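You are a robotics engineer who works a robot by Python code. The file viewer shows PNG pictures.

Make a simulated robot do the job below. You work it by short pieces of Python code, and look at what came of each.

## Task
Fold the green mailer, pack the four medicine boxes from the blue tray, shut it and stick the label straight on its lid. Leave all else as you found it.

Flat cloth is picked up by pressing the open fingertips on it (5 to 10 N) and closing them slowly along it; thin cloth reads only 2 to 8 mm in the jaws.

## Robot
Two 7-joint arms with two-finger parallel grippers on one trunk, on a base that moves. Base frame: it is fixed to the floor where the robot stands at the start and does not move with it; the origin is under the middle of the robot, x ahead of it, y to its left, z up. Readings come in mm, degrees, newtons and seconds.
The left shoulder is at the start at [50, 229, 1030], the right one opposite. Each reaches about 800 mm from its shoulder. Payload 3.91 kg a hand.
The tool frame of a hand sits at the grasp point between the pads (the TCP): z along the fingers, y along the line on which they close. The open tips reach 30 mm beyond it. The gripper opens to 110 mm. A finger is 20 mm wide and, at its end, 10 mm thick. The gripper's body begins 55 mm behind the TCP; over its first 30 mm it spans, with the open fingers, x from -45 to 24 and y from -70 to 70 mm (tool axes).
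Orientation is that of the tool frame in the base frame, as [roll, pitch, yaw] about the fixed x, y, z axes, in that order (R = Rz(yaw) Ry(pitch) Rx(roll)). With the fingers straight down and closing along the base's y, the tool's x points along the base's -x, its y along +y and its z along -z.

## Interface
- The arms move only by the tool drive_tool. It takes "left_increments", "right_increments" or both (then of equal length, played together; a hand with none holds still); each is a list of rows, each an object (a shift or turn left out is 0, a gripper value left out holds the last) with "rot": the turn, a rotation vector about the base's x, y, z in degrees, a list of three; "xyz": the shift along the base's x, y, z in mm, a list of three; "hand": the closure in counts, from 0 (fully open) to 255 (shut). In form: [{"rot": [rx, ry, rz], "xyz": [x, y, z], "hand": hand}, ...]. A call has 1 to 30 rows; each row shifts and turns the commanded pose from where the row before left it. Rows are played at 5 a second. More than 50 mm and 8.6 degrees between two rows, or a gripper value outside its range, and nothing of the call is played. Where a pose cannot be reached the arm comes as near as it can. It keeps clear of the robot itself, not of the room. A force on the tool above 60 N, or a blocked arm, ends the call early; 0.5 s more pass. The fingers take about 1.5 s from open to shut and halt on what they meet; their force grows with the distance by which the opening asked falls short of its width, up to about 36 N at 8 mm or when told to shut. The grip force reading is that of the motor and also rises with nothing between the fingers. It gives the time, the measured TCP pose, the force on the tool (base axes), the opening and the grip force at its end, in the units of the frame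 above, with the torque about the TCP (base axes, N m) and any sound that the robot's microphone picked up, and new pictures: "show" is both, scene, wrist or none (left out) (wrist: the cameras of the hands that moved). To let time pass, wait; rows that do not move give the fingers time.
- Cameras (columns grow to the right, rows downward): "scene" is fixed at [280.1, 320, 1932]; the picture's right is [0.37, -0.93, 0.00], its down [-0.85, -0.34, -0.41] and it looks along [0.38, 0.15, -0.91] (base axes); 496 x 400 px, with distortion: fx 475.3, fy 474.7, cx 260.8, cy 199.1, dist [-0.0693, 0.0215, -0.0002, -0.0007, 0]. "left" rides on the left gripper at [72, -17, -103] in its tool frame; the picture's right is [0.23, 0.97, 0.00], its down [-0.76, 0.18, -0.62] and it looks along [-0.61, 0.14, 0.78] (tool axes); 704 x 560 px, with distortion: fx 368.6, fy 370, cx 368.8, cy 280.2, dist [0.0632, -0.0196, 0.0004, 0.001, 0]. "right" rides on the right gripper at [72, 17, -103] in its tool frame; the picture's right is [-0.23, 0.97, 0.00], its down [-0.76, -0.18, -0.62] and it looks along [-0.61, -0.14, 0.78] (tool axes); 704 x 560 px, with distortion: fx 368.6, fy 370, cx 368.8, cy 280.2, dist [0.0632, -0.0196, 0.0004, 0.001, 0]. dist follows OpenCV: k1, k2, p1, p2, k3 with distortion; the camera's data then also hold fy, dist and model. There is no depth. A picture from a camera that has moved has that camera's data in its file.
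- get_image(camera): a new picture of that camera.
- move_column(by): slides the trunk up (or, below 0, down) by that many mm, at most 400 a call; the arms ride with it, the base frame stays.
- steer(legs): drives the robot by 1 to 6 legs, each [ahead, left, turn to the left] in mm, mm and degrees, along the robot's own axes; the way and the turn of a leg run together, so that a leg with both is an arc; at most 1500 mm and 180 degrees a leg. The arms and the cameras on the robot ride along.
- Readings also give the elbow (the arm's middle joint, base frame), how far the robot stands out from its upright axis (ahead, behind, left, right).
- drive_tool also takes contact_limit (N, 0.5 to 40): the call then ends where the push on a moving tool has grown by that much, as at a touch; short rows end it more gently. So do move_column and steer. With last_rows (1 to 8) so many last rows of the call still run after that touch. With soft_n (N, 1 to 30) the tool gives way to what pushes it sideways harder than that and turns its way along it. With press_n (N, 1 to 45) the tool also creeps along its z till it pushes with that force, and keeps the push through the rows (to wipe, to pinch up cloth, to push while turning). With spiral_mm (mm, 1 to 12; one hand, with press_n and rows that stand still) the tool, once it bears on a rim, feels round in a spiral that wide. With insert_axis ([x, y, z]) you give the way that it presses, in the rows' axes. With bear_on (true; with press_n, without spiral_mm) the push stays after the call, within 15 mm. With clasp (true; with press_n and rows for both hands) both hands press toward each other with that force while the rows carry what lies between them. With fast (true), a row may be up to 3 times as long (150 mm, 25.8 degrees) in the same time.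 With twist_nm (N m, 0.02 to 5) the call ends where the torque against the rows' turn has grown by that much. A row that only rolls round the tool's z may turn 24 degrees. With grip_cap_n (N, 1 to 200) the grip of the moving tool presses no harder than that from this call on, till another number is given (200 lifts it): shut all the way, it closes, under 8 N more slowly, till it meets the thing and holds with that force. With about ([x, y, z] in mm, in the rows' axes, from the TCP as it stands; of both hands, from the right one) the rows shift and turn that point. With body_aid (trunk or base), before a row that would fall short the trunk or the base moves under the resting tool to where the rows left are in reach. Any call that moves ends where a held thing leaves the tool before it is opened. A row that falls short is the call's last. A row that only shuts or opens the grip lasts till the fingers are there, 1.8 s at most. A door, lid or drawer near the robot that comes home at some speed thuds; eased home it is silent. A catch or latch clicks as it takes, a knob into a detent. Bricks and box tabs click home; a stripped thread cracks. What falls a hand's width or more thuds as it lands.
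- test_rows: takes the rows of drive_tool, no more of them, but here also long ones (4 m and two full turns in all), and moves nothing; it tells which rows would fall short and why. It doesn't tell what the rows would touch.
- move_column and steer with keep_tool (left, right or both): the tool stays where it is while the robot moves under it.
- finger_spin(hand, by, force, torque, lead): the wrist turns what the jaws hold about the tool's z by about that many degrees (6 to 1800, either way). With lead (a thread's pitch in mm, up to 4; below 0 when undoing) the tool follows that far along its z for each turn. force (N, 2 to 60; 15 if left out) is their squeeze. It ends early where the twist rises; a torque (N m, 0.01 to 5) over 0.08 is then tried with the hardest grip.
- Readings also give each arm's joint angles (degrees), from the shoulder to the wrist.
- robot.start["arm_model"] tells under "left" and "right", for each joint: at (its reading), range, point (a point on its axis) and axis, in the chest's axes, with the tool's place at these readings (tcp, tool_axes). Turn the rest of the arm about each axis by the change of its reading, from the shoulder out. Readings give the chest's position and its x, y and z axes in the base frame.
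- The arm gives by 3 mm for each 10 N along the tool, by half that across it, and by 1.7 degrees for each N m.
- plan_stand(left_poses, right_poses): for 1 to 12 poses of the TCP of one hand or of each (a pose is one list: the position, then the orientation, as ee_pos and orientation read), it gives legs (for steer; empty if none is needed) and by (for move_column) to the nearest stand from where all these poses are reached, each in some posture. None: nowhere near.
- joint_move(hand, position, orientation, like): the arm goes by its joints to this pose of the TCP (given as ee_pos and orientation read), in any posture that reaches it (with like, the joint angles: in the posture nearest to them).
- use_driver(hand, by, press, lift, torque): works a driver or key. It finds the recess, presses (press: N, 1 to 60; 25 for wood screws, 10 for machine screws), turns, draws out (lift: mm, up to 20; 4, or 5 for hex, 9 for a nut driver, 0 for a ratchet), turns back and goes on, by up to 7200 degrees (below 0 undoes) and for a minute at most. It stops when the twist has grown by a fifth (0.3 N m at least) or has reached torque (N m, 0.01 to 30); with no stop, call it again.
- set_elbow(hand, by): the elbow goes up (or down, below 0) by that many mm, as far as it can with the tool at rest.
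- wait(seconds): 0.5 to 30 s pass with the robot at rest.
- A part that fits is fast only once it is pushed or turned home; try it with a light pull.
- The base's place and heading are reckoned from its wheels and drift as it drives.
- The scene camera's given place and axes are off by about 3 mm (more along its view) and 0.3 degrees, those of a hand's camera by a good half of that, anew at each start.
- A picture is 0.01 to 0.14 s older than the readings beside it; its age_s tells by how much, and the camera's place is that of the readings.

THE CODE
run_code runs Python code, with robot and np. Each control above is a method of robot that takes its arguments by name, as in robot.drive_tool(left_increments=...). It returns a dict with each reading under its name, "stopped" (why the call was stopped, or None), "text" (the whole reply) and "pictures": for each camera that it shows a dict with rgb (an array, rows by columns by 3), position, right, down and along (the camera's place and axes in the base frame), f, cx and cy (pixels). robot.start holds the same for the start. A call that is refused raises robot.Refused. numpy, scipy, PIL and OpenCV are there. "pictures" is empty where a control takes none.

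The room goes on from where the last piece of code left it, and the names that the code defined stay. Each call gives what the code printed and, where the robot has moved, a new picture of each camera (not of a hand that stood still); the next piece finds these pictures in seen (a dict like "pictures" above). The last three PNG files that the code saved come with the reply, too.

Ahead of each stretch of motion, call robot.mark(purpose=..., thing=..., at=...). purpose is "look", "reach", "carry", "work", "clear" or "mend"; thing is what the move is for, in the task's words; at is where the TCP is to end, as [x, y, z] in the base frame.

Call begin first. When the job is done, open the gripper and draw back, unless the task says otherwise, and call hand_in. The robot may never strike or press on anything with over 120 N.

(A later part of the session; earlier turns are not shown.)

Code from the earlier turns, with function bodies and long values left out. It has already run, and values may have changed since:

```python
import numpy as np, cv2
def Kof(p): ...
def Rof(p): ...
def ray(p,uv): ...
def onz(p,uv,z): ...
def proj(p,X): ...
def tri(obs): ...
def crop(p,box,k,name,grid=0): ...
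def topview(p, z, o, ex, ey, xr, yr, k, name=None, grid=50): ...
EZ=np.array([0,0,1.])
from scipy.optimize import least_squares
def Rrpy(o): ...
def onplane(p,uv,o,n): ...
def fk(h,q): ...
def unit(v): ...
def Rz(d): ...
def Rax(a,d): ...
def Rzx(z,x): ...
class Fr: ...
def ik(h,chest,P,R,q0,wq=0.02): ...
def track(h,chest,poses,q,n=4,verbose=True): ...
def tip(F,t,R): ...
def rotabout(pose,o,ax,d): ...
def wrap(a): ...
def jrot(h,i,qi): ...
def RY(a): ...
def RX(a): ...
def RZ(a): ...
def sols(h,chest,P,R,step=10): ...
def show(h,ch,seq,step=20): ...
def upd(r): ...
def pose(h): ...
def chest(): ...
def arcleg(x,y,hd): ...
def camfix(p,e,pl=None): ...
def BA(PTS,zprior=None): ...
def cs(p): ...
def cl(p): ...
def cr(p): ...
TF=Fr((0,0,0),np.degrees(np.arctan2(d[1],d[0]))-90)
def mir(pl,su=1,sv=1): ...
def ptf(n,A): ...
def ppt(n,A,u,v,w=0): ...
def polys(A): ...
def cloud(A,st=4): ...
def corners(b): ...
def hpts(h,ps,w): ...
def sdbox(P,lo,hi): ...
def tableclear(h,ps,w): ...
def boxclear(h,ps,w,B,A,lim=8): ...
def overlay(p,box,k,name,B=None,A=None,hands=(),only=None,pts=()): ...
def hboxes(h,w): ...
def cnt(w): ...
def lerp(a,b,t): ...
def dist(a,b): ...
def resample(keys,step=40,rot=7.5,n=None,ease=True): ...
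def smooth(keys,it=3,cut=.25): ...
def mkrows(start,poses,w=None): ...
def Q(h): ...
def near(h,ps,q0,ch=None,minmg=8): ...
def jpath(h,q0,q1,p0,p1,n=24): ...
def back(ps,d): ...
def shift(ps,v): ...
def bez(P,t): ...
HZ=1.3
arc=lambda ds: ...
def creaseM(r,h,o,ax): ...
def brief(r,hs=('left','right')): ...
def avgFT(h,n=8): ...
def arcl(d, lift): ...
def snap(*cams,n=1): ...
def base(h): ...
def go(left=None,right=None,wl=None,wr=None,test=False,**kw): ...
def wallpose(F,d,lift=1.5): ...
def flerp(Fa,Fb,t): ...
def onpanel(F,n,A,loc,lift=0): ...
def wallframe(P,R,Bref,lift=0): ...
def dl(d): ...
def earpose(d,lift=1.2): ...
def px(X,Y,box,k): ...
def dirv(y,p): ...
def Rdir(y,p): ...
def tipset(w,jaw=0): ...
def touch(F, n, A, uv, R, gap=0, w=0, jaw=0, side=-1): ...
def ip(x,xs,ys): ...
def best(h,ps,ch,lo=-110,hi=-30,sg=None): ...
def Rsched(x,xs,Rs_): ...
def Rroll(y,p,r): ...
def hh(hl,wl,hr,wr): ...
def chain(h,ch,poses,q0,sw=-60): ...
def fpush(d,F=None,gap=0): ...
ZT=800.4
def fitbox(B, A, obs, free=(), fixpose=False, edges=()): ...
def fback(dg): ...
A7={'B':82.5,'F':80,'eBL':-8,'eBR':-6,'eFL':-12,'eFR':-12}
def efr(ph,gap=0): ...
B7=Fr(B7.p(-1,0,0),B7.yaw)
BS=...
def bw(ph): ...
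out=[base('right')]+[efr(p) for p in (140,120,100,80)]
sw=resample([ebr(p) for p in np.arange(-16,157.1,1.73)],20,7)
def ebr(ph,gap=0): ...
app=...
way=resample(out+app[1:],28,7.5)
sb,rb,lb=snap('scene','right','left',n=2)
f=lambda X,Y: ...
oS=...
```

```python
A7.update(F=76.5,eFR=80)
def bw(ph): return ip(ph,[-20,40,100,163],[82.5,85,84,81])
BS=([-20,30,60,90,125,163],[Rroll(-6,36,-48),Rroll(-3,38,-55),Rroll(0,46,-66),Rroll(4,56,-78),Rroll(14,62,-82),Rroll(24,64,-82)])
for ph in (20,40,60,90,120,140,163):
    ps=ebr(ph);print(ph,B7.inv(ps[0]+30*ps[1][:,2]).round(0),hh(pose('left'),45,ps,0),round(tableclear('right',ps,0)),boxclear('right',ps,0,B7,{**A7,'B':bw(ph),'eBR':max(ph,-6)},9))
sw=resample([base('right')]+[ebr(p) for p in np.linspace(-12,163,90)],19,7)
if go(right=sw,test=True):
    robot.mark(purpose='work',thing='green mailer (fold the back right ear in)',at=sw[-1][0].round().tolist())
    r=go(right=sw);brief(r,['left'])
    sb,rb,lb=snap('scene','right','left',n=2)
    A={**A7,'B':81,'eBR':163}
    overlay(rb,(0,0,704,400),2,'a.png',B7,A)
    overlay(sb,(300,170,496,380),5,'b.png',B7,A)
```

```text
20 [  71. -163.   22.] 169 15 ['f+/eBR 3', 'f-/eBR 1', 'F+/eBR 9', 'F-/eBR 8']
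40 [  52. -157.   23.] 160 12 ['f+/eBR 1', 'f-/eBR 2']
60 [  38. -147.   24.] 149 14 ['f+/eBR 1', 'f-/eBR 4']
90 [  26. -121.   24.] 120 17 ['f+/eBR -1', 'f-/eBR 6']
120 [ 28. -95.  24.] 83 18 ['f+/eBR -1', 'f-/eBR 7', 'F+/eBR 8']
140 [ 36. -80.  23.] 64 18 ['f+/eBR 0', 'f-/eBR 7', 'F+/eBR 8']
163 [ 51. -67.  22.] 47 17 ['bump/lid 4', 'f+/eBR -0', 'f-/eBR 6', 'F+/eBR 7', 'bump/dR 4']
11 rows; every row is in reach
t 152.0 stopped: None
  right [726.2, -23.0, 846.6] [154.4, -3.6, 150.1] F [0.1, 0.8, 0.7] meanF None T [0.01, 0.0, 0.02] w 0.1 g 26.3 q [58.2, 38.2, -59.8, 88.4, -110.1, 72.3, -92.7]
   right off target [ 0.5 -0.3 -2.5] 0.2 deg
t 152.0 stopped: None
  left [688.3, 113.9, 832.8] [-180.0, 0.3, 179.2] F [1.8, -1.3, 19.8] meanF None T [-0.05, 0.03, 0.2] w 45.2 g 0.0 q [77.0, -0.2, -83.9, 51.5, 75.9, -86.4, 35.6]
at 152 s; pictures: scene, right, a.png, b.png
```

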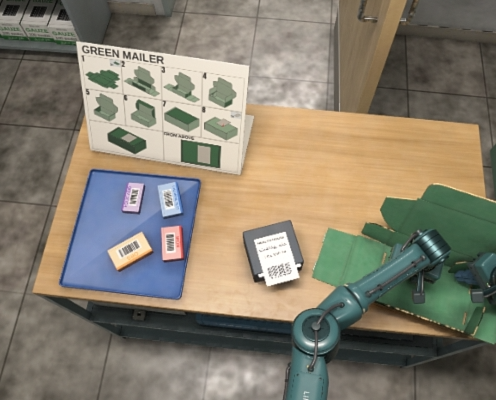

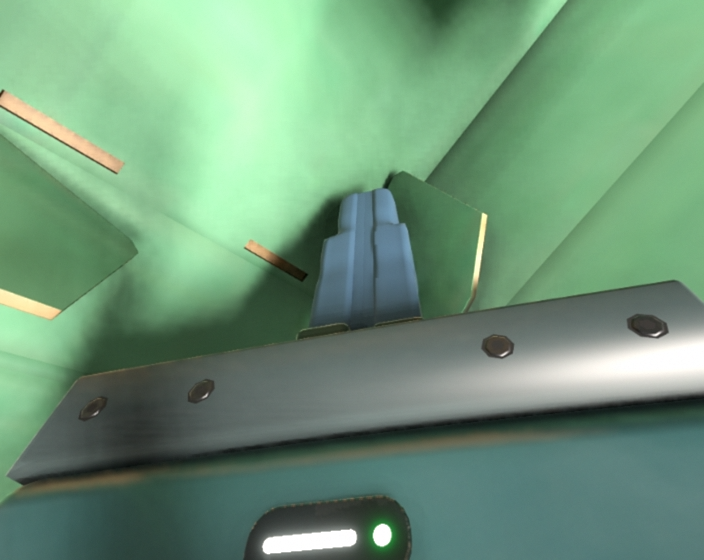

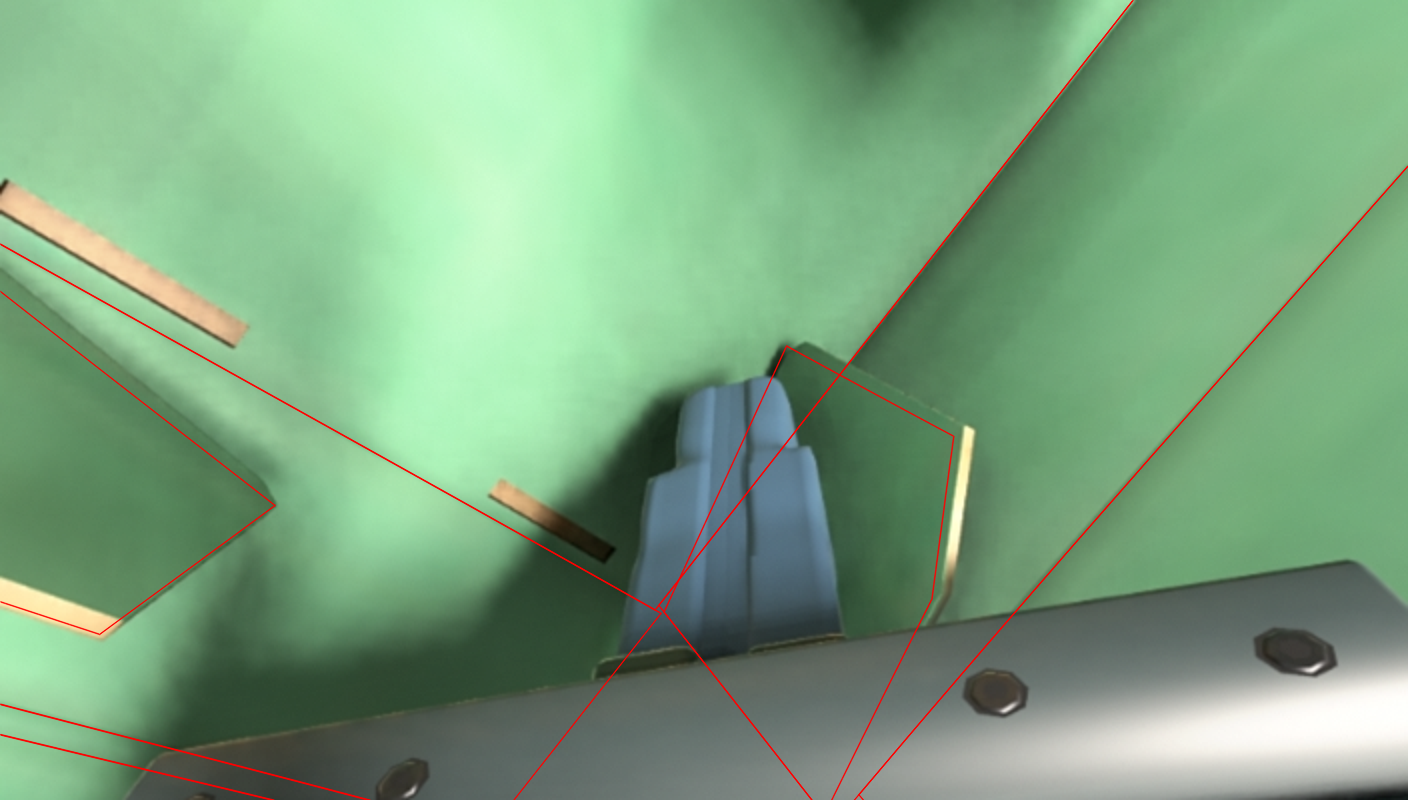

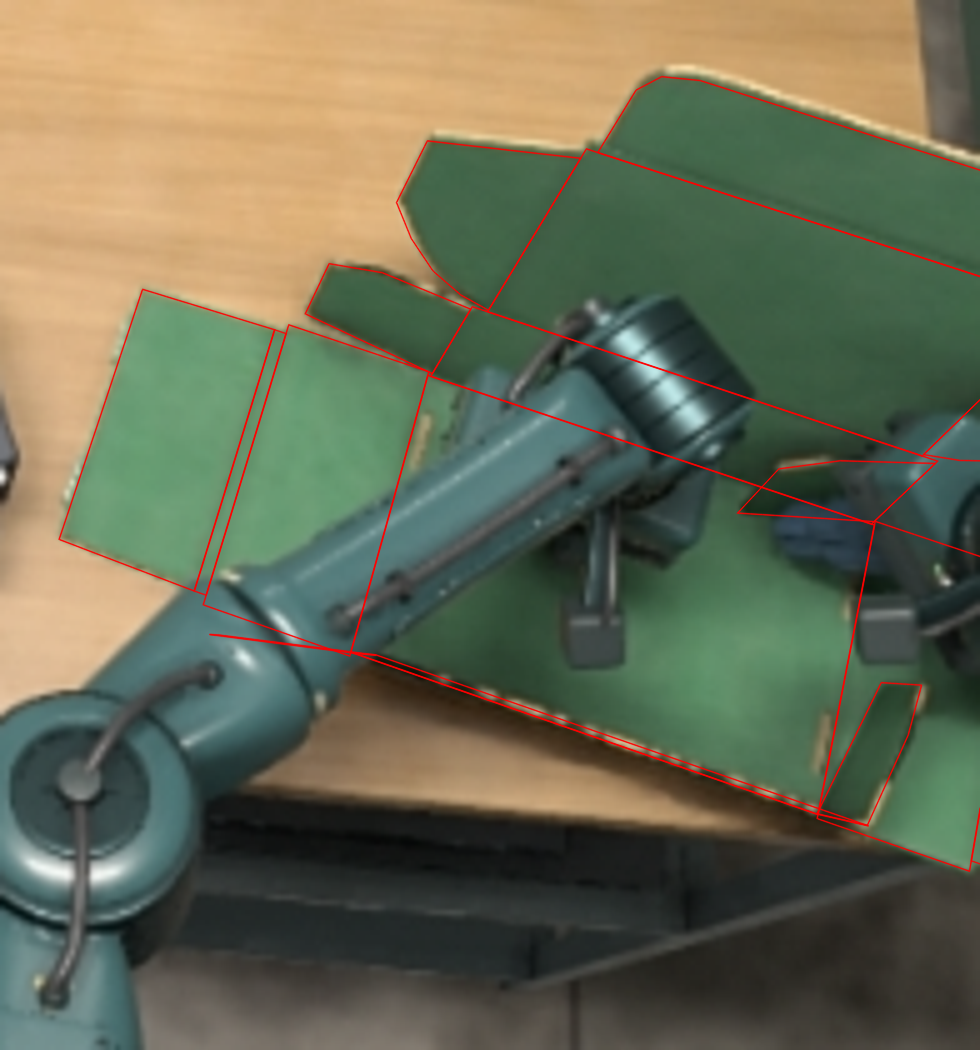

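```python
def bw(ph): return ip(ph,[60,120,163],[88,88,81])
out=resample([base('right')]+[ebr(p) for p in np.linspace(158,72,20)]+[shift(ebr(70),B7.d(0,-14,3))],22,7)
for x in out: print(B7.inv(x[0]+30*x[1][:,2]).round(0),round(tableclear('right',x,0)),[c for c in boxclear('right',x,0,B7,{**A7,'eBR':83},8) if 'eBR' not in c])
robot.mark(purpose='clear',thing='green mailer (back right ear)',at=out[-1][0].round().tolist())
r=go(right=out)
sb,rb,lb=snap('scene','right','left',n=2)
A={**A7,'B':82,'eBR':84}
overlay(rb,(0,0,704,400),2,'a.png',B7,A)
overlay(sb,(300,170,496,380),5,'b.png',B7,A)
```

```text
[ 42. -73.  22.] 17 ['bump/dR 8']
[ 28. -90.  20.] 15 []
[  24. -109.   20.] 14 []
[  26. -127.   21.] 14 []
[  31. -143.   22.] 14 []
[  31. -153.   24.] 16 []
t 153.8 stopped: None
  right [713.7, -118.8, 846.9] [141.3, -13.3, 164.8] F [0.1, 0.3, -0.1] meanF None T [-0.02, 0.0, 0.0] w 0.1 g 26.6 q [47.6, 52.4, -49.2, 85.3, -81.0, 68.8, -127.5]
   right off target [ 0.5 -2.1 -0.5] 0.3 deg
at 154 s; pictures: scene, right, a.png, b.png
```

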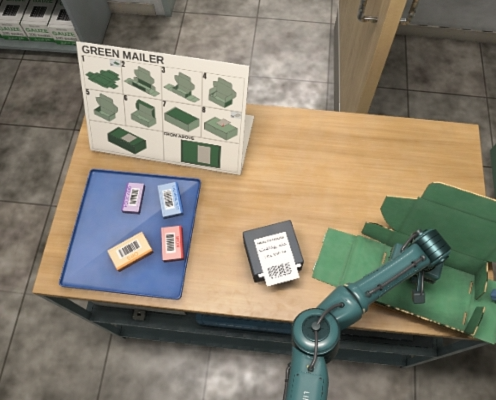

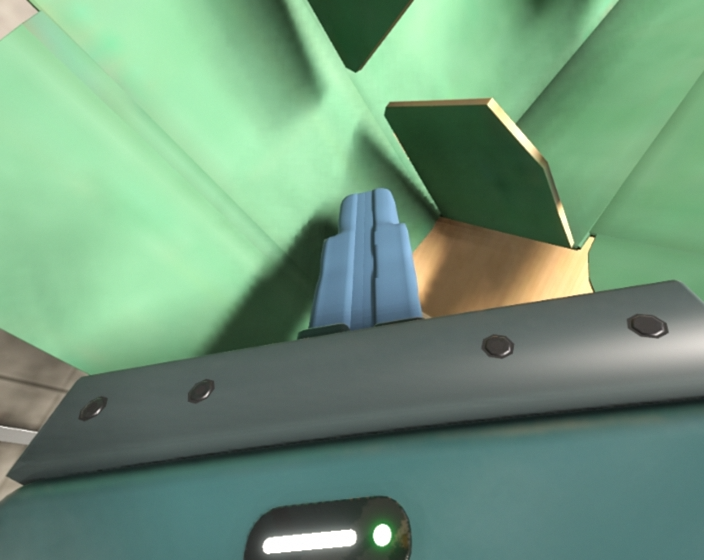

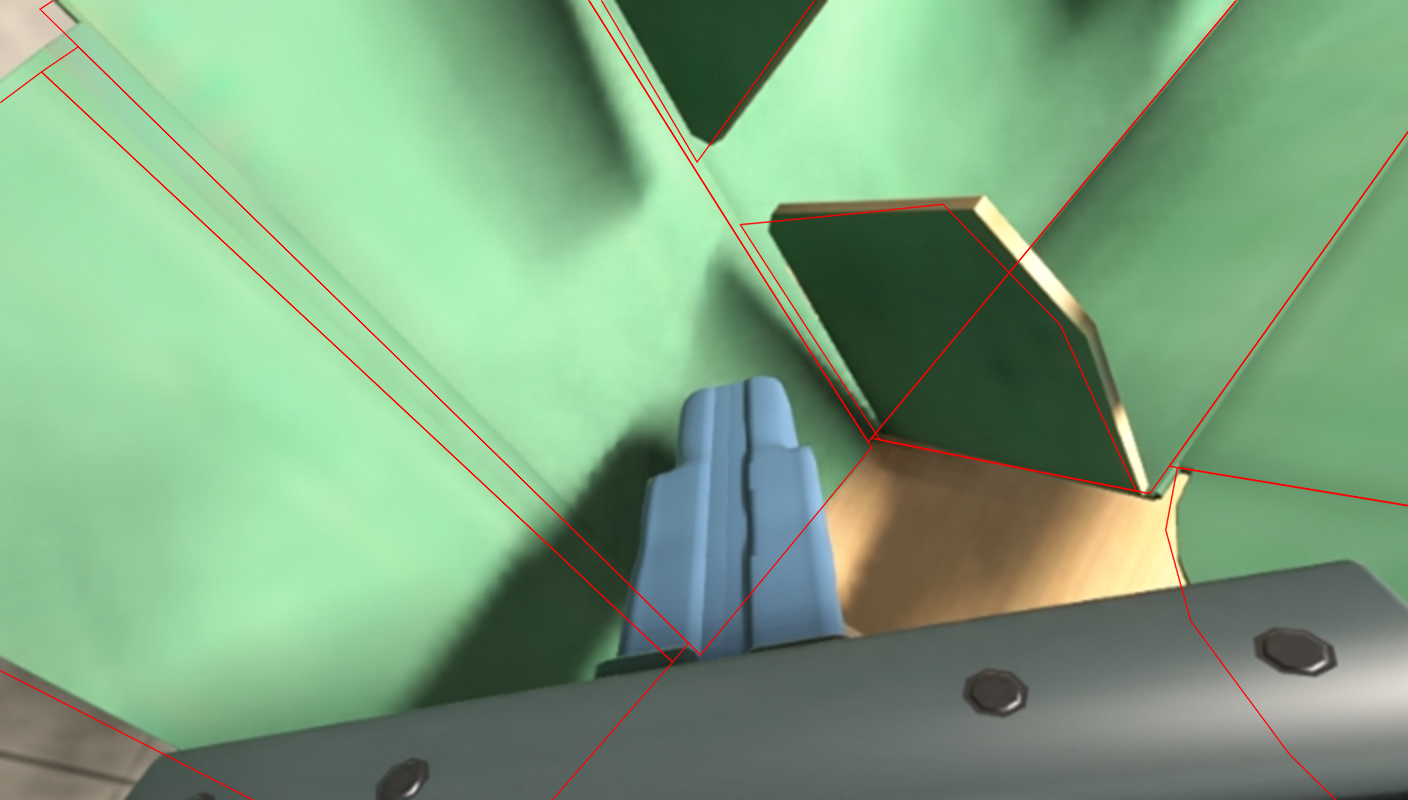

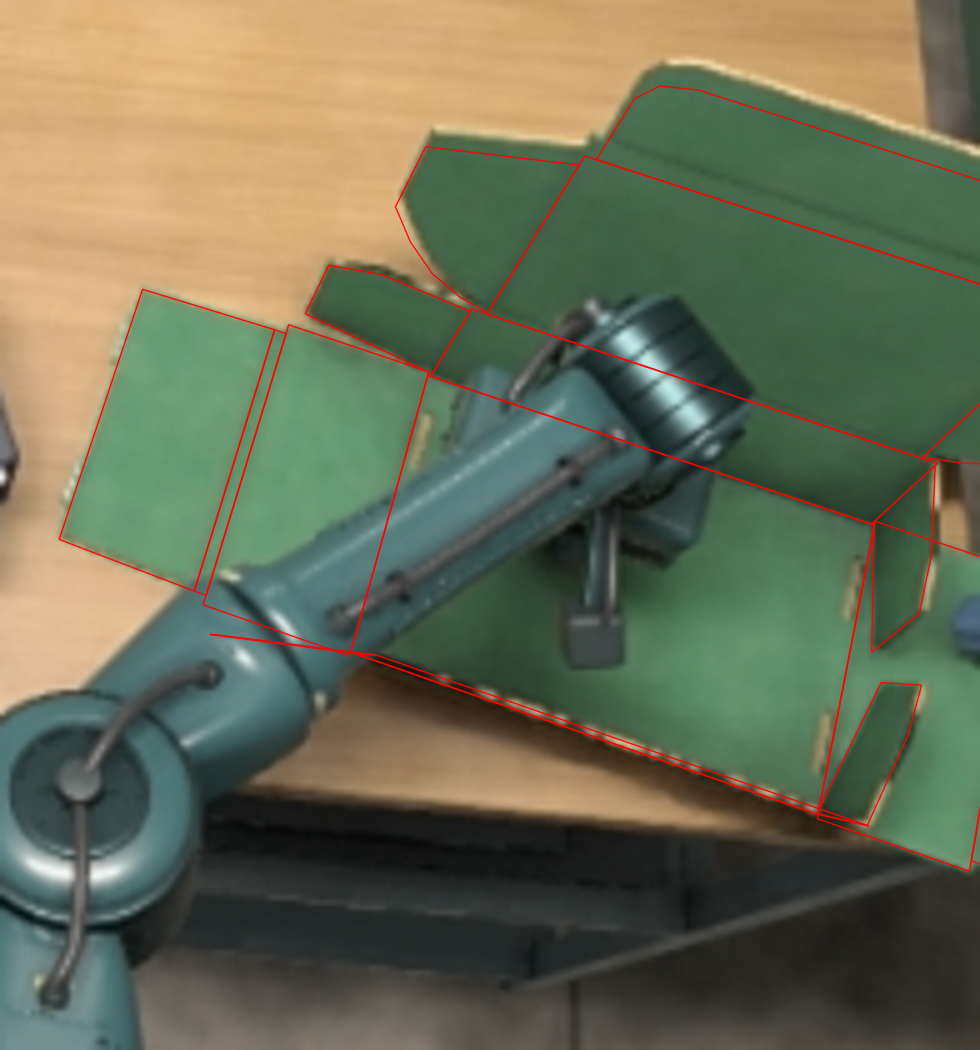

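```python
A7.update(B=79.5,eBR=85)
print([B7.inv(TF.p(a,-302.5,0))[:2] for a in (558.5,600,650,700)])
UJ=-25
def Rside(p,sv=-1,cam=1):
    # tool points inward (toward the box middle) and p degrees down; camera toward cam*u
    c,s_=np.cos(np.radians(p)),np.sin(np.radians(p));return Rzx((0,-sv*c,-s_),(cam,0,0))
def raise_(al,F,sv=-1,cam=1,uj=UJ,r0=89,r1=60):
    nm='oR' if sv<0 else 'oL';r=ip(al,[5,55],[r0,r1])
    return touch(F,nm,{nm:al},(uj,sv*(114+r)),Rside(ip(al,[0,30],[-5,0]),sv,cam))
def roll(psi,F,al=89,sv=-1,cam=1,uj=UJ,s2=None,hA=None):
    k='R' if sv<0 else 'L';A={'o'+k:al,'s'+k:psi/2,'i'+k:psi/2}
    if hA is None: hA=ip(psi,[0,90,150,180],[54,50,40,36])
    if s2 is None: s2=ip(psi,[0,60,120,150,180],[44,45,43,40,37.5])
    Ra,ta=ptf('o'+k,A);Rb_,tb=ptf('i'+k,A)
    pa=ppt('o'+k,A,uj,sv*(114+hA),-1.3);pb=ppt('i'+k,A,uj,sv*(193+s2),-1.3);na,nb=Ra[:,2],Rb_[:,2]
    def f(x):
        R=Rside(x[2],sv,cam);P=np.array([uj,x[0],x[1]]);up=Rside(x[2]-90,sv,cam)[:,2];jB=int(np.sign(R[:,1]@up))
        SA=tipset(x[3],-jB)@R.T+P;SB=tipset(x[3],jB)@R.T+P
        eA=P+R@np.array([0,-jB*x[3]/2,30]);eB=P+R@np.array([0,jB*x[3]/2,30])
        return [((SA-pa)@na).max(),((SB-pb)@nb).max(),(eA-pa)@Ra[:,1],(eB-pb)@Rb_[:,1],1e-4*(x[2]-psi/2)]
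    o=least_squares(f,[sv*140,80,min(psi*.65,88),50.]);x=o.x
    return F.pose([uj,x[0],x[1]],Rside(x[2],sv,cam)),x[3],x[2],A
def Lwall(F,d,v=25,r=18):
    loc=(np.array([-74-r-30,v,HZ]),Rzx((1,0,0),(0,1,0)));return onpanel(F,'F',{'F':d},loc)
LW=Lwall(B7,76.5);print('left',best('left',LW,chest(),sg=-1),best('left',Lwall(B7,90),chest(),sg=-1),round(tableclear('left',LW,45)),boxclear('left',LW,45,B7,A7,10))
for al in (-12,0,15,30,50,70,89):
    ps=raise_(al,B7);print(al,B7.inv(ps[0]+30*ps[1][:,2]).round(0),round(tableclear('right',ps,0)),boxclear('right',ps,0,B7,{**A7,'oR':max(al,0)},7),best('right',ps,chest(),sg=1))
A8={**A7,'F':90,'B':83,'eFR':90,'eBR':90}
for psi in (0,20,45,70,90,120,150,170,180):
    ps,w,p,A=roll(psi,B7);print(psi,B7.inv(ps[0]).round(0),'w',round(w,1),'pitch',round(p),round(tableclear('right',ps,w)),hh(Lwall(B7,90),3,ps,w),boxclear('right',ps,w,B7,{**A8,**A},6),best('right',ps,chest(),sg=1))
```

```text
[array([ -63.71, -196.  ]), array([ -23.5 , -185.75]), array([  24.95, -173.4 ]), array([  73.41, -161.05])]
left (array([ 83.,  13., -96.,  95.,  70., -79., -19.]), 36) (array([ 84.,   8., -94.,  80.,  85., -84., -31.]), 31) 11 []
-12 [ -25. -197.  -28.] 7 [] (array([ 36.,  51., -71.,  56.,   1.,  80., -41.]), 35)
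0 [ -25. -201.   -9.] 11 ['f-/iR 0', 'F-/iR -2'] (array([ 36.,  55., -70.,  60.,   1.,  78., -39.]), 37)
15 [ -25. -195.   14.] 7 ['f-/sR 5', 'f-/iR 0', 'F-/iR 3'] (array([ 38.,  59., -71.,  69.,   1.,  72., -37.]), 43)
30 [ -25. -181.   32.] 22 ['f-/oR 4', 'f-/sR -1', 'f-/iR -1'] (array([ 41.,  62., -73.,  76.,   0.,  66., -35.]), 49)
50 [ -25. -158.   45.] 30 ['f+/oR 5', 'f-/oR -1', 'f-/sR 2', 'f-/iR 6'] (array([ 46.,  62., -78.,  80.,   2.,  62., -35.]), 53)
70 [ -25. -137.   56.] 29 ['f+/oR 4', 'f-/oR 0', 'f-/sR 4'] (array([ 50.,  62., -82.,  82.,   4.,  58., -35.]), 57)
89 [ -25. -116.   61.] 10 ['f+/eFR -5', 'f-/eFR -5', 'f+/oR 1', 'f-/oR 1', 'f-/sR 3'] (array([ 53.,  61., -86.,  84.,   6.,  55., -36.]), 60)
0 [ -25. -147.   89.] w 69.0 pitch -1 33 98 ['f+/eFR 4', 'f+/oR 1', 'f-/iR 1'] (array([ 57.,  63., -87.,  88.,   8.,  54., -35.]), 56)
20 [ -25. -138.   95.] w 69.8 pitch 12 45 79 ['f+/eFR 4', 'f+/oR 1', 'f-/iR 1'] (array([ 68.,  66., -93.,  95.,  -6.,  43., -19.]), 49)
45 [ -25. -126.   98.] w 68.3 pitch 29 45 59 ['f+/eFR 4', 'f+/oR 2', 'f-/iR 1'] (array([  82.,   65., -102.,  100.,  -32.,   37.,    9.]), 44)
70 [ -25. -114.   96.] w 63.5 pitch 46 45 45 ['f+/eFR 4', 'f+/oR 2', 'f-/iR 1'] (array([  91.,   59., -106.,  103.,  -58.,   41.,   38.]), 41)
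90 [ -25. -107.   92.] w 57.2 pitch 59 46 45 ['f+/eFR 4', 'f+/oR 2', 'f-/iR 2'] (array([ 81.,  54., -89., 102., -80.,  58.,  57.]), 42)
120 [ -25. -101.   81.] w 45.6 pitch 76 44 41 ['f+/eFR 4', 'f+/oR 1', 'f-/iR 2'] (array([  95.,   45., -105.,  100.,  -83.,   65.,   66.]), 42)
150 [ -25. -103.   72.] w 28.2 pitch 88 41 29 ['f+/eFR 4', 'F+/eFR 5', 'f+/oR 1', 'F+/oR 2', 'f+/sR 5', 'F+/sR 2', 'f-/iR 2'] (array([  94.,   38., -104.,   96.,  -88.,   76.,   71.]), 39)
170 [ -25. -106.   68.] w 15.3 pitch 94 37 23 ['f+/eFR 2', 'F+/eFR 1', 'f+/oR -1', 'F+/oR -2', 'F+/sR -2', 'f-/iR 2', 'F+/iR 4'] (array([  93.,   35., -104.,   94.,  -90.,   82.,   73.]), 33)
180 [ -25. -110.   67.] w 8.6 pitch 92 37 30 ['f+/eFR 2', 'f-/eFR 5', 'F+/eFR 2', 'f+/oR -0', 'F+/oR -1', 'F+/sR -1', 'F-/sR 3', 'f+/iR 6', 'f-/iR 1', 'F+/iR 5', 'F-/iR 3'] (array([  93.,   37., -104.,   95.,  -89.,   80.,   72.]), 35)
at 154 s; pictures: none, as the robot has not moved
```

```python
def raise_(al,F,sv=-1,cam=1,uj=UJ,r0=94,r1=60):
    nm='oR' if sv<0 else 'oL';r=ip(al,[15,60],[r0,r1])
    return touch(F,nm,{nm:al},(uj,sv*(114+r)),Rside(ip(al,[0,30],[-5,0]),sv,cam))
def Lwall(F,d,v=40,r=18):
    loc=(np.array([-74-r-30,v,HZ]),Rzx((1,0,0),(0,1,0)));return onpanel(F,'F',{'F':d},loc)
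LW=Lwall(B7,76.5);LWa=back(LW,14)
P0=raise_(-11,B7)
q1=near('right',P0,np.array([36,51,-71,56,1,80,-41]))
jp=jpath('right',Q('right'),q1,base('right'),P0)
t0=base('right')[0]+30*base('right')[1][:,2];t1=P0[0]+30*P0[1][:,2]
cp=[t0,B7.p(10,-230,70),B7.p(-20,-350,70),B7.p(-25,-360,-45),B7.p(-25,-270,-32),t1]
ts=np.linspace(0,1,41);Ro=resample(jp,1e5,8,n=34,ease=False);Ro=[jp[0]]+Ro+[Ro[-1]]*6
kr=[(bez(cp,t)-30*x[1][:,2],x[1]) for t,x in zip(ts,Ro)]
pr=resample(kr,40,8.3);print(len(pr))
p0=base('left');Rm1=lerp(p0,LW,.2)[1];Rm2=lerp(p0,LW,.85)[1]
kl=smooth([p0,shift(p0,(0,0,25)),(B7.p(0,55,135),Rm1),(back(LW,85)[0],Rm2),back(LW,55),LWa])
pl=resample(kl,n=len(pr))
for x,y in zip(pr,pl): print(B7.inv(x[0]+30*x[1][:,2]).round(0),round(tableclear('right',x,0)),boxclear('right',x,0,B7,A7,12),'|',B7.inv(y[0]+30*y[1][:,2]).round(0),boxclear('left',y,45,B7,A7,10))
go(left=pl,right=pr,test=True)
```

```text
22
[  29. -162.   29.] 20 [] | [11. 58. 15.] []
[  24. -180.   37.] 32 [] | [ 9. 58. 40.] []
[  19. -198.   43.] 46 [] | [ 7. 57. 62.] []
[  14. -216.   47.] 60 [] | [ 3. 57. 79.] []
[   9. -234.   48.] 73 [] | [-2. 56. 88.] []
[   5. -251.   48.] 85 [] | [-9. 55. 94.] []
[   0. -266.   45.] 95 [] | [-16.  54.  98.] []
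[  -4. -280.   42.] 103 [] | [-23.  53. 101.] []
[  -7. -291.   36.] 110 [] | [-31.  52. 102.] []
[ -11. -300.   29.] 116 [] | [-39.  50. 103.] []
[ -13. -307.   22.] 120 [] | [-47.  49. 103.] []
[ -16. -311.   14.] 122 [] | [-55.  48. 103.] []
[ -18. -312.    6.] 122 [] | [-63.  47. 102.] []
[ -20. -311.   -1.] 120 [] | [-70.  45. 101.] []
[ -21. -307.   -8.] 117 [] | [-77.  44. 100.] []
[ -23. -301.  -15.] 111 [] | [-84.  43.  99.] []
[ -23. -293.  -20.] 102 [] | [-90.  42.  96.] []
[ -24. -283.  -24.] 92 [] | [-94.  41.  93.] []
[ -24. -271.  -27.] 80 [] | [-95.  40.  85.] []
[ -25. -257.  -29.] 66 [] | [-90.  40.  69.] []
[ -25. -222.  -29.] 32 [] | [-84.  40.  45.] []
[ -25. -202.  -27.] 13 [] | [-81.  40.  32.] []
22 rows; every row is in reach
at 154 s; pictures: scene
```

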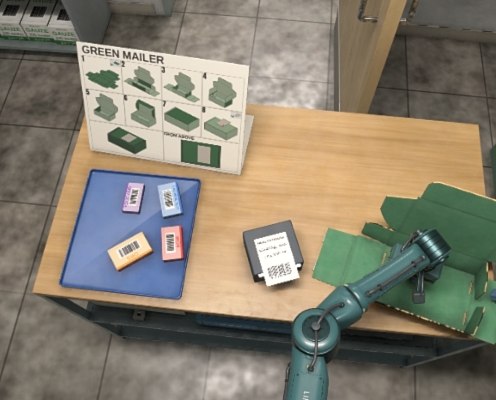

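```python
robot.mark(purpose='reach',thing='green mailer (front wall and right side panel)',at=P0[0].round().tolist())
r=go(left=pl,right=pr)
sb,rb,lb=snap('scene','right','left',n=2)
overlay(rb,(0,0,704,400),2,'a.png',B7,A7)
overlay(sb,(300,170,496,380),5,'b.png',B7,A7)
overlay(lb,(0,0,704,400),2,'c.png',B7,A7)
```

```text
t 159.4 stopped: None
  left [586.0, 93.9, 849.4] [166.4, -0.4, 91.5] F [-0.8, -1.1, -0.2] meanF None T [0.03, -0.02, 0.0] w 45.2 g 0.0 q [80.1, 16.2, -92.6, 97.9, 66.9, -81.6, -19.9]
  right [660.0, -176.8, 770.4] [-84.8, 0.0, 1.4] F [-1.2, -0.4, 0.9] meanF None T [0.0, 0.0, 0.03] w 0.1 g 26.4 q [24.0, 46.7, -44.8, 54.6, -17.6, 82.5, -31.8]
   left off target [ -3.3   0.3 -12.6] 0.5 deg
   right off target [ 1.4  0.5 -0. ] 0.3 deg
at 159 s; pictures: scene, right, left, a.png, b.png, c.png
```

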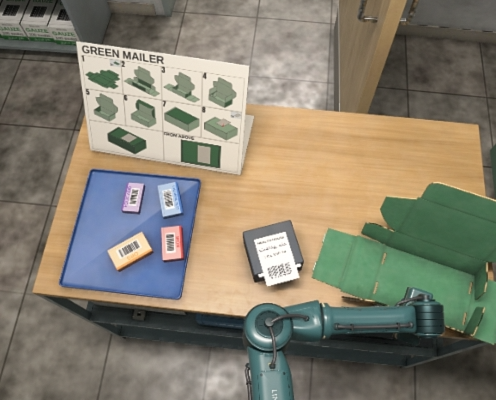

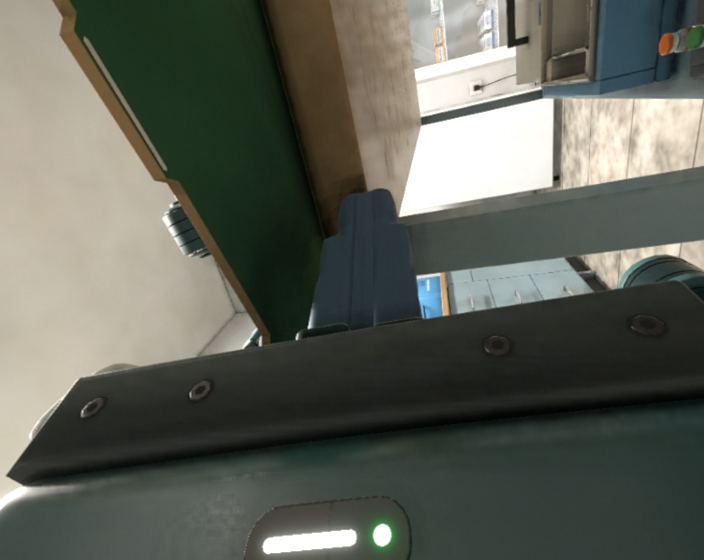

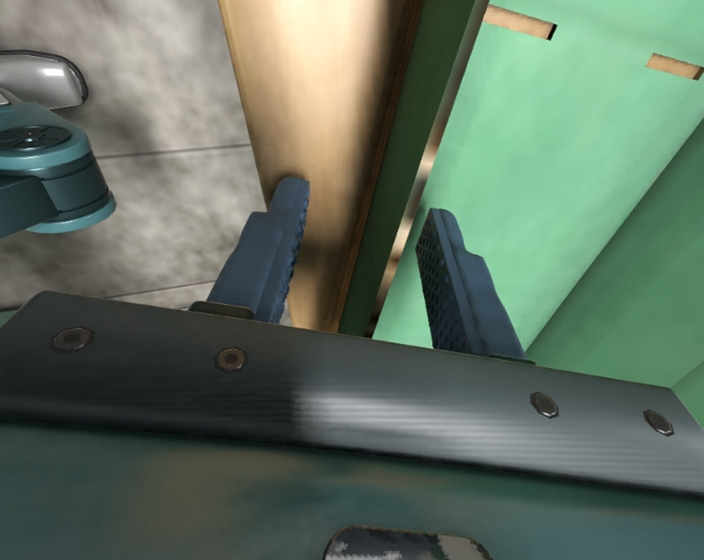

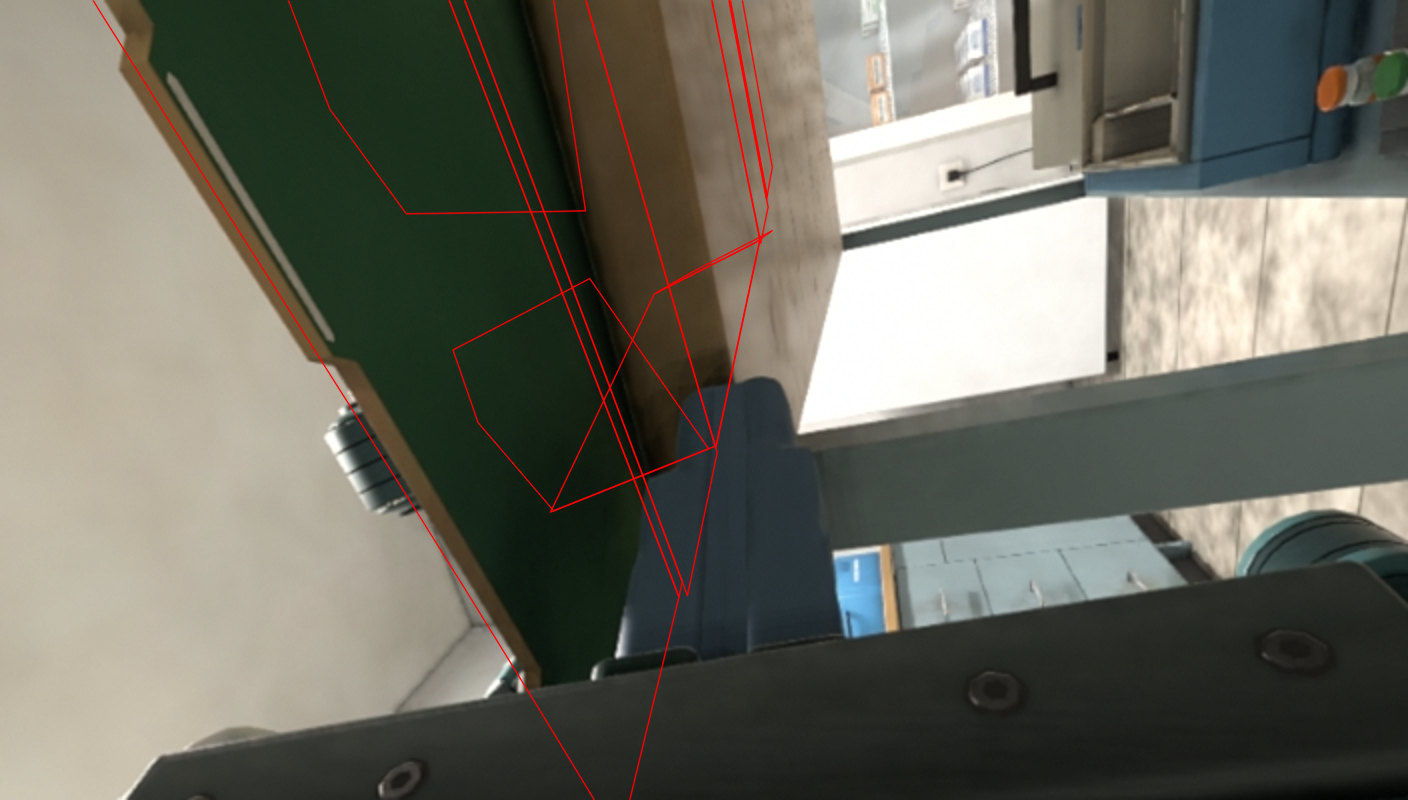

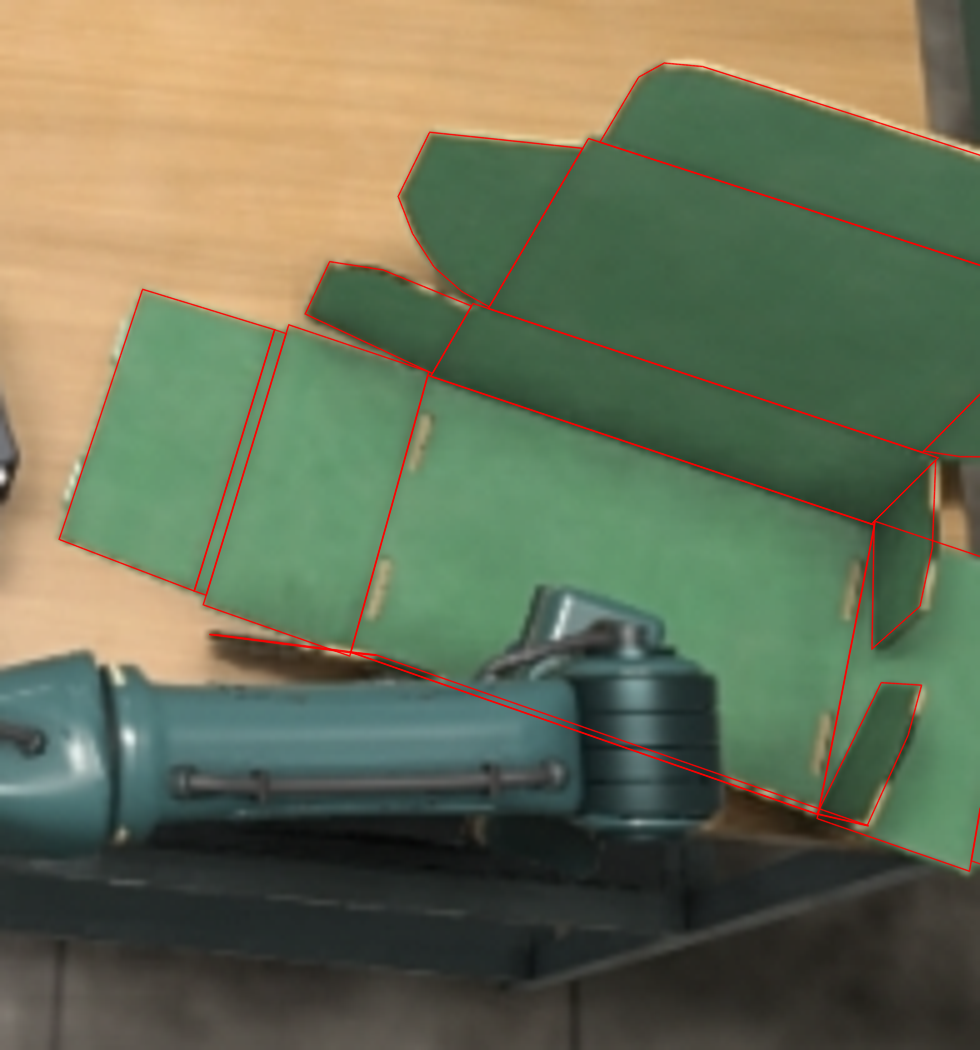

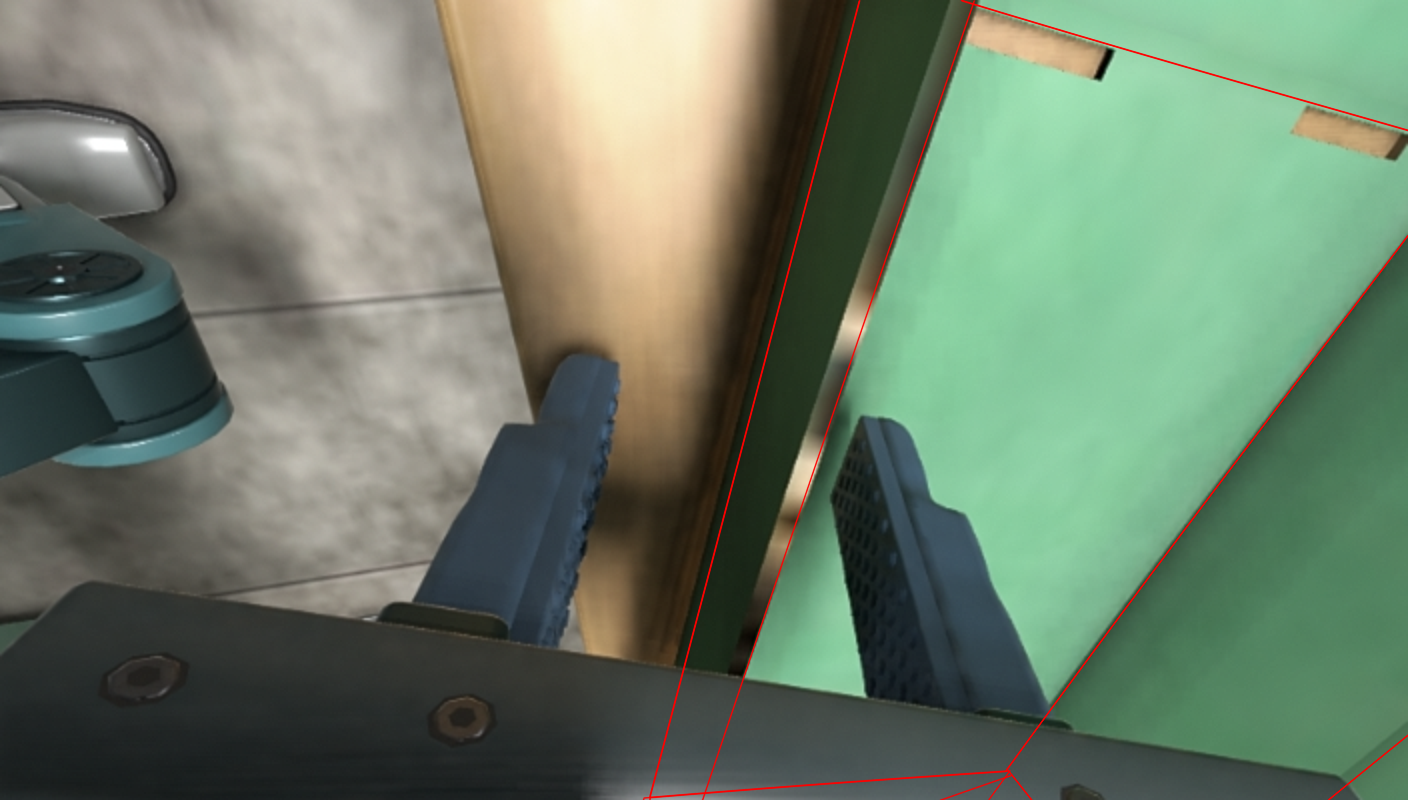

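```python
LWc=shift(LW,B7.d(-1.3,0,0.5))
robot.mark(purpose='reach',thing='green mailer (hold the front wall)',at=LWc[0].round().tolist())
r=go(left=[lerp(base('left'),LWc,.6),LWc,LWc],wl=[32,20,0])
P,R=pose('left');n=R[:,1]*np.sign(R[:,1]@B7.d(1,0,0));angF=90-np.degrees(np.arcsin(n[2]));vd=unit(np.cross(EZ,n));ud=np.cross(vd,EZ)
cF=P+ud*((P-[P[0],P[1],ZT+HZ])@n)/(ud@n);cF[2]=ZT+HZ
print(angF,B7.inv(cF),np.degrees(np.arctan2(ud[1],ud[0]))-B7.yaw)
sb,lb=snap('scene','left',n=2)
overlay(sb,(300,170,496,380),5,'b.png',B7,A7)
overlay(lb,(0,0,704,400),2,'c.png',B7,A7)
```

```text
t 160.8 stopped: None
  left [592.4, 93.4, 849.0] [166.5, 0.1, 91.0] F [0.3, 0.3, -0.5] meanF None T [0.0, 0.05, -0.03] w 2.5 g 35.6 q [79.9, 16.0, -92.3, 96.6, 67.3, -80.8, -21.4]
   left off target [ 1.2 -0.2  0.1] 0.3 deg
76.5000209508178 [-73.98  39.7    1.3 ] -0.21707672379035614
at 161 s; pictures: scene, left, b.png, c.png
```

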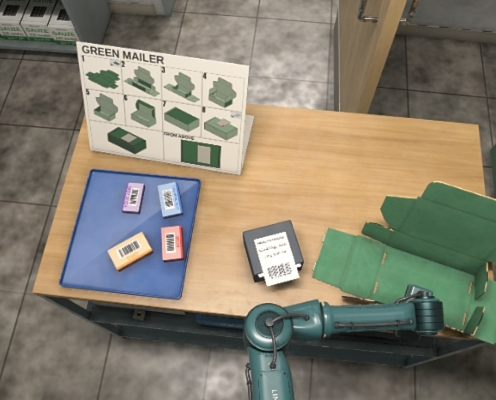

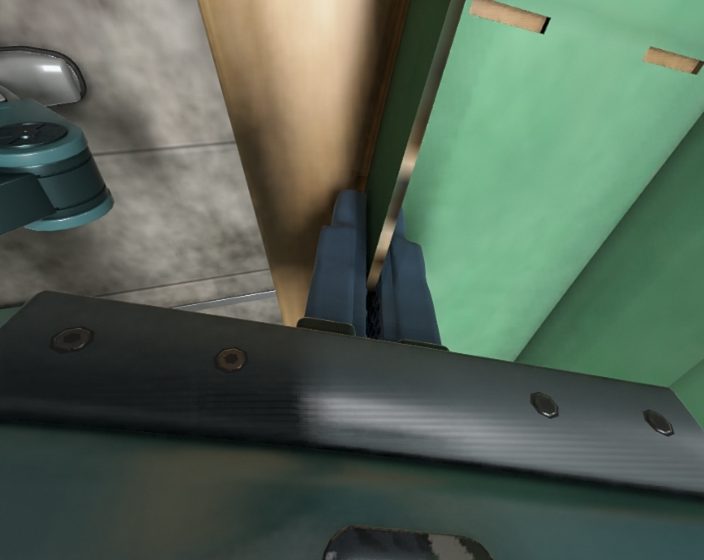

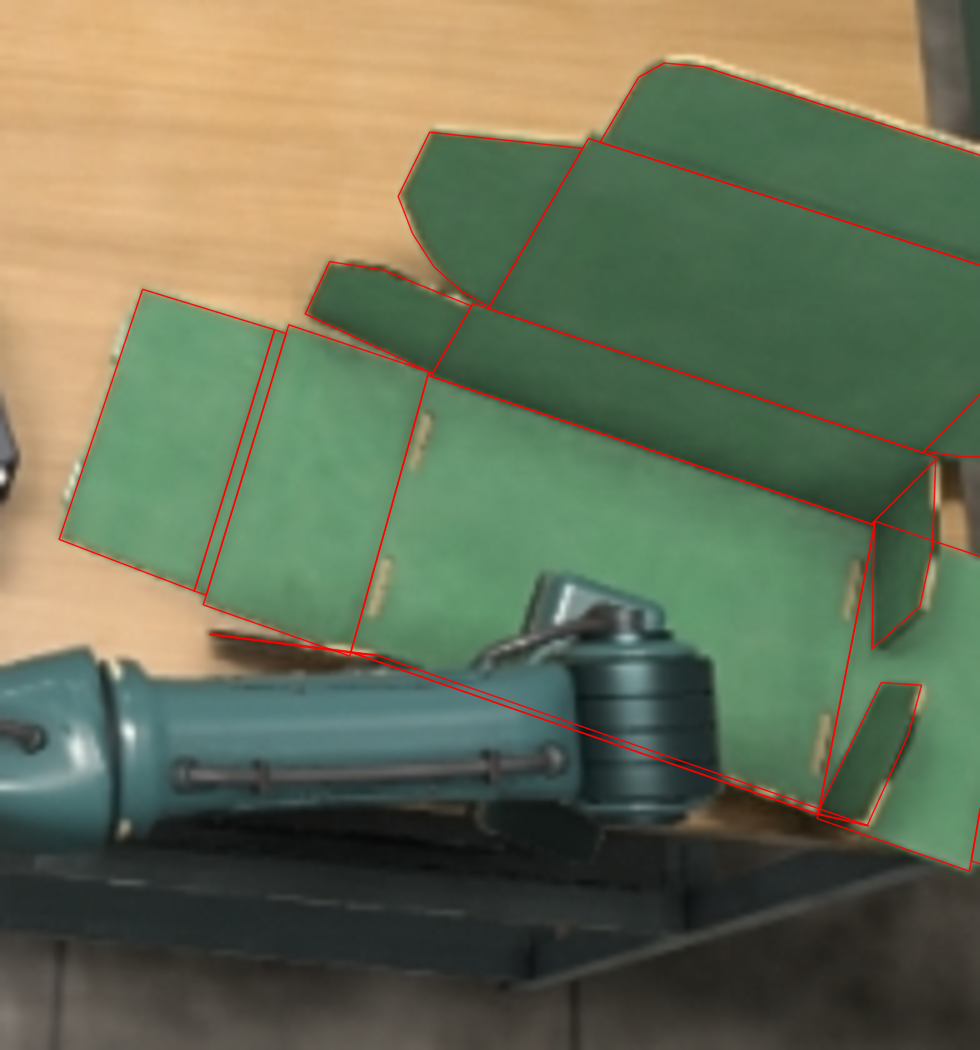

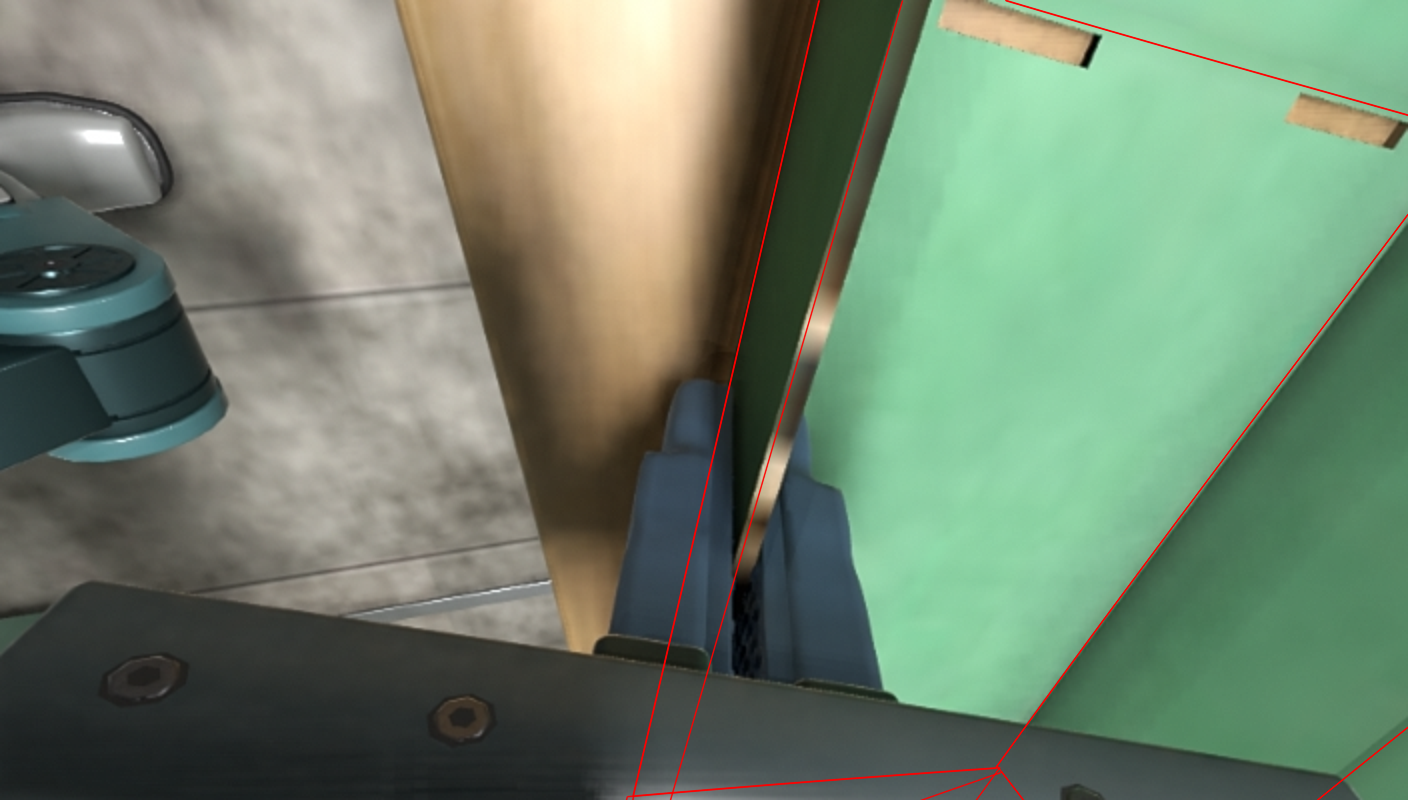

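```python
LH0=pose('left')
def lhold(d,dz=-4): return shift(rotabout(LH0,cF,vd,d-angF),(0,0,dz))
pr=resample([base('right')]+[raise_(a,B7) for a in np.arange(-8,76.1,2)],15,7)
pl=[lerp(LH0,lhold(77.5),t) for t in (.5,1)]+[lhold(77.5)]*(len(pr)-2)
robot.mark(purpose='work',thing='green mailer (raise the right side wall)',at=raise_(88,B7)[0].round().tolist())
r=go(left=pl,right=pr)
sb,rb,lb=snap('scene','right','left',n=2)
A={**A7,'oR':76,'F':77.5,'eFR':80}
overlay(rb,(0,0,704,400),2,'a.png',B7,A)
overlay(sb,(380,230,496,360),9,'b.png',B7,A)
```

```text
t 163.2 stopped: None
  left [594.1, 94.7, 849.0] [167.4, 0.2, 91.2] F [-0.7, 1.7, 5.5] meanF None T [0.07, -0.07, 0.07] w 2.5 g 35.8 q [80.0, 15.7, -91.9, 95.6, 68.4, -81.3, -22.3]
  right [656.4, -105.4, 861.1] [-89.7, 0.2, 1.1] F [0.7, -1.9, 1.7] meanF None T [0.09, 0.04, 0.0] w 0.1 g 26.7 q [26.6, 56.3, -46.3, 84.0, -18.7, 58.6, -19.0]
   left off target [0.9 1.3 3.8] 0.2 deg
   right off target [-0.7  0.7  2.2] 0.4 deg
at 163 s; pictures: scene, right, a.png, b.png
```

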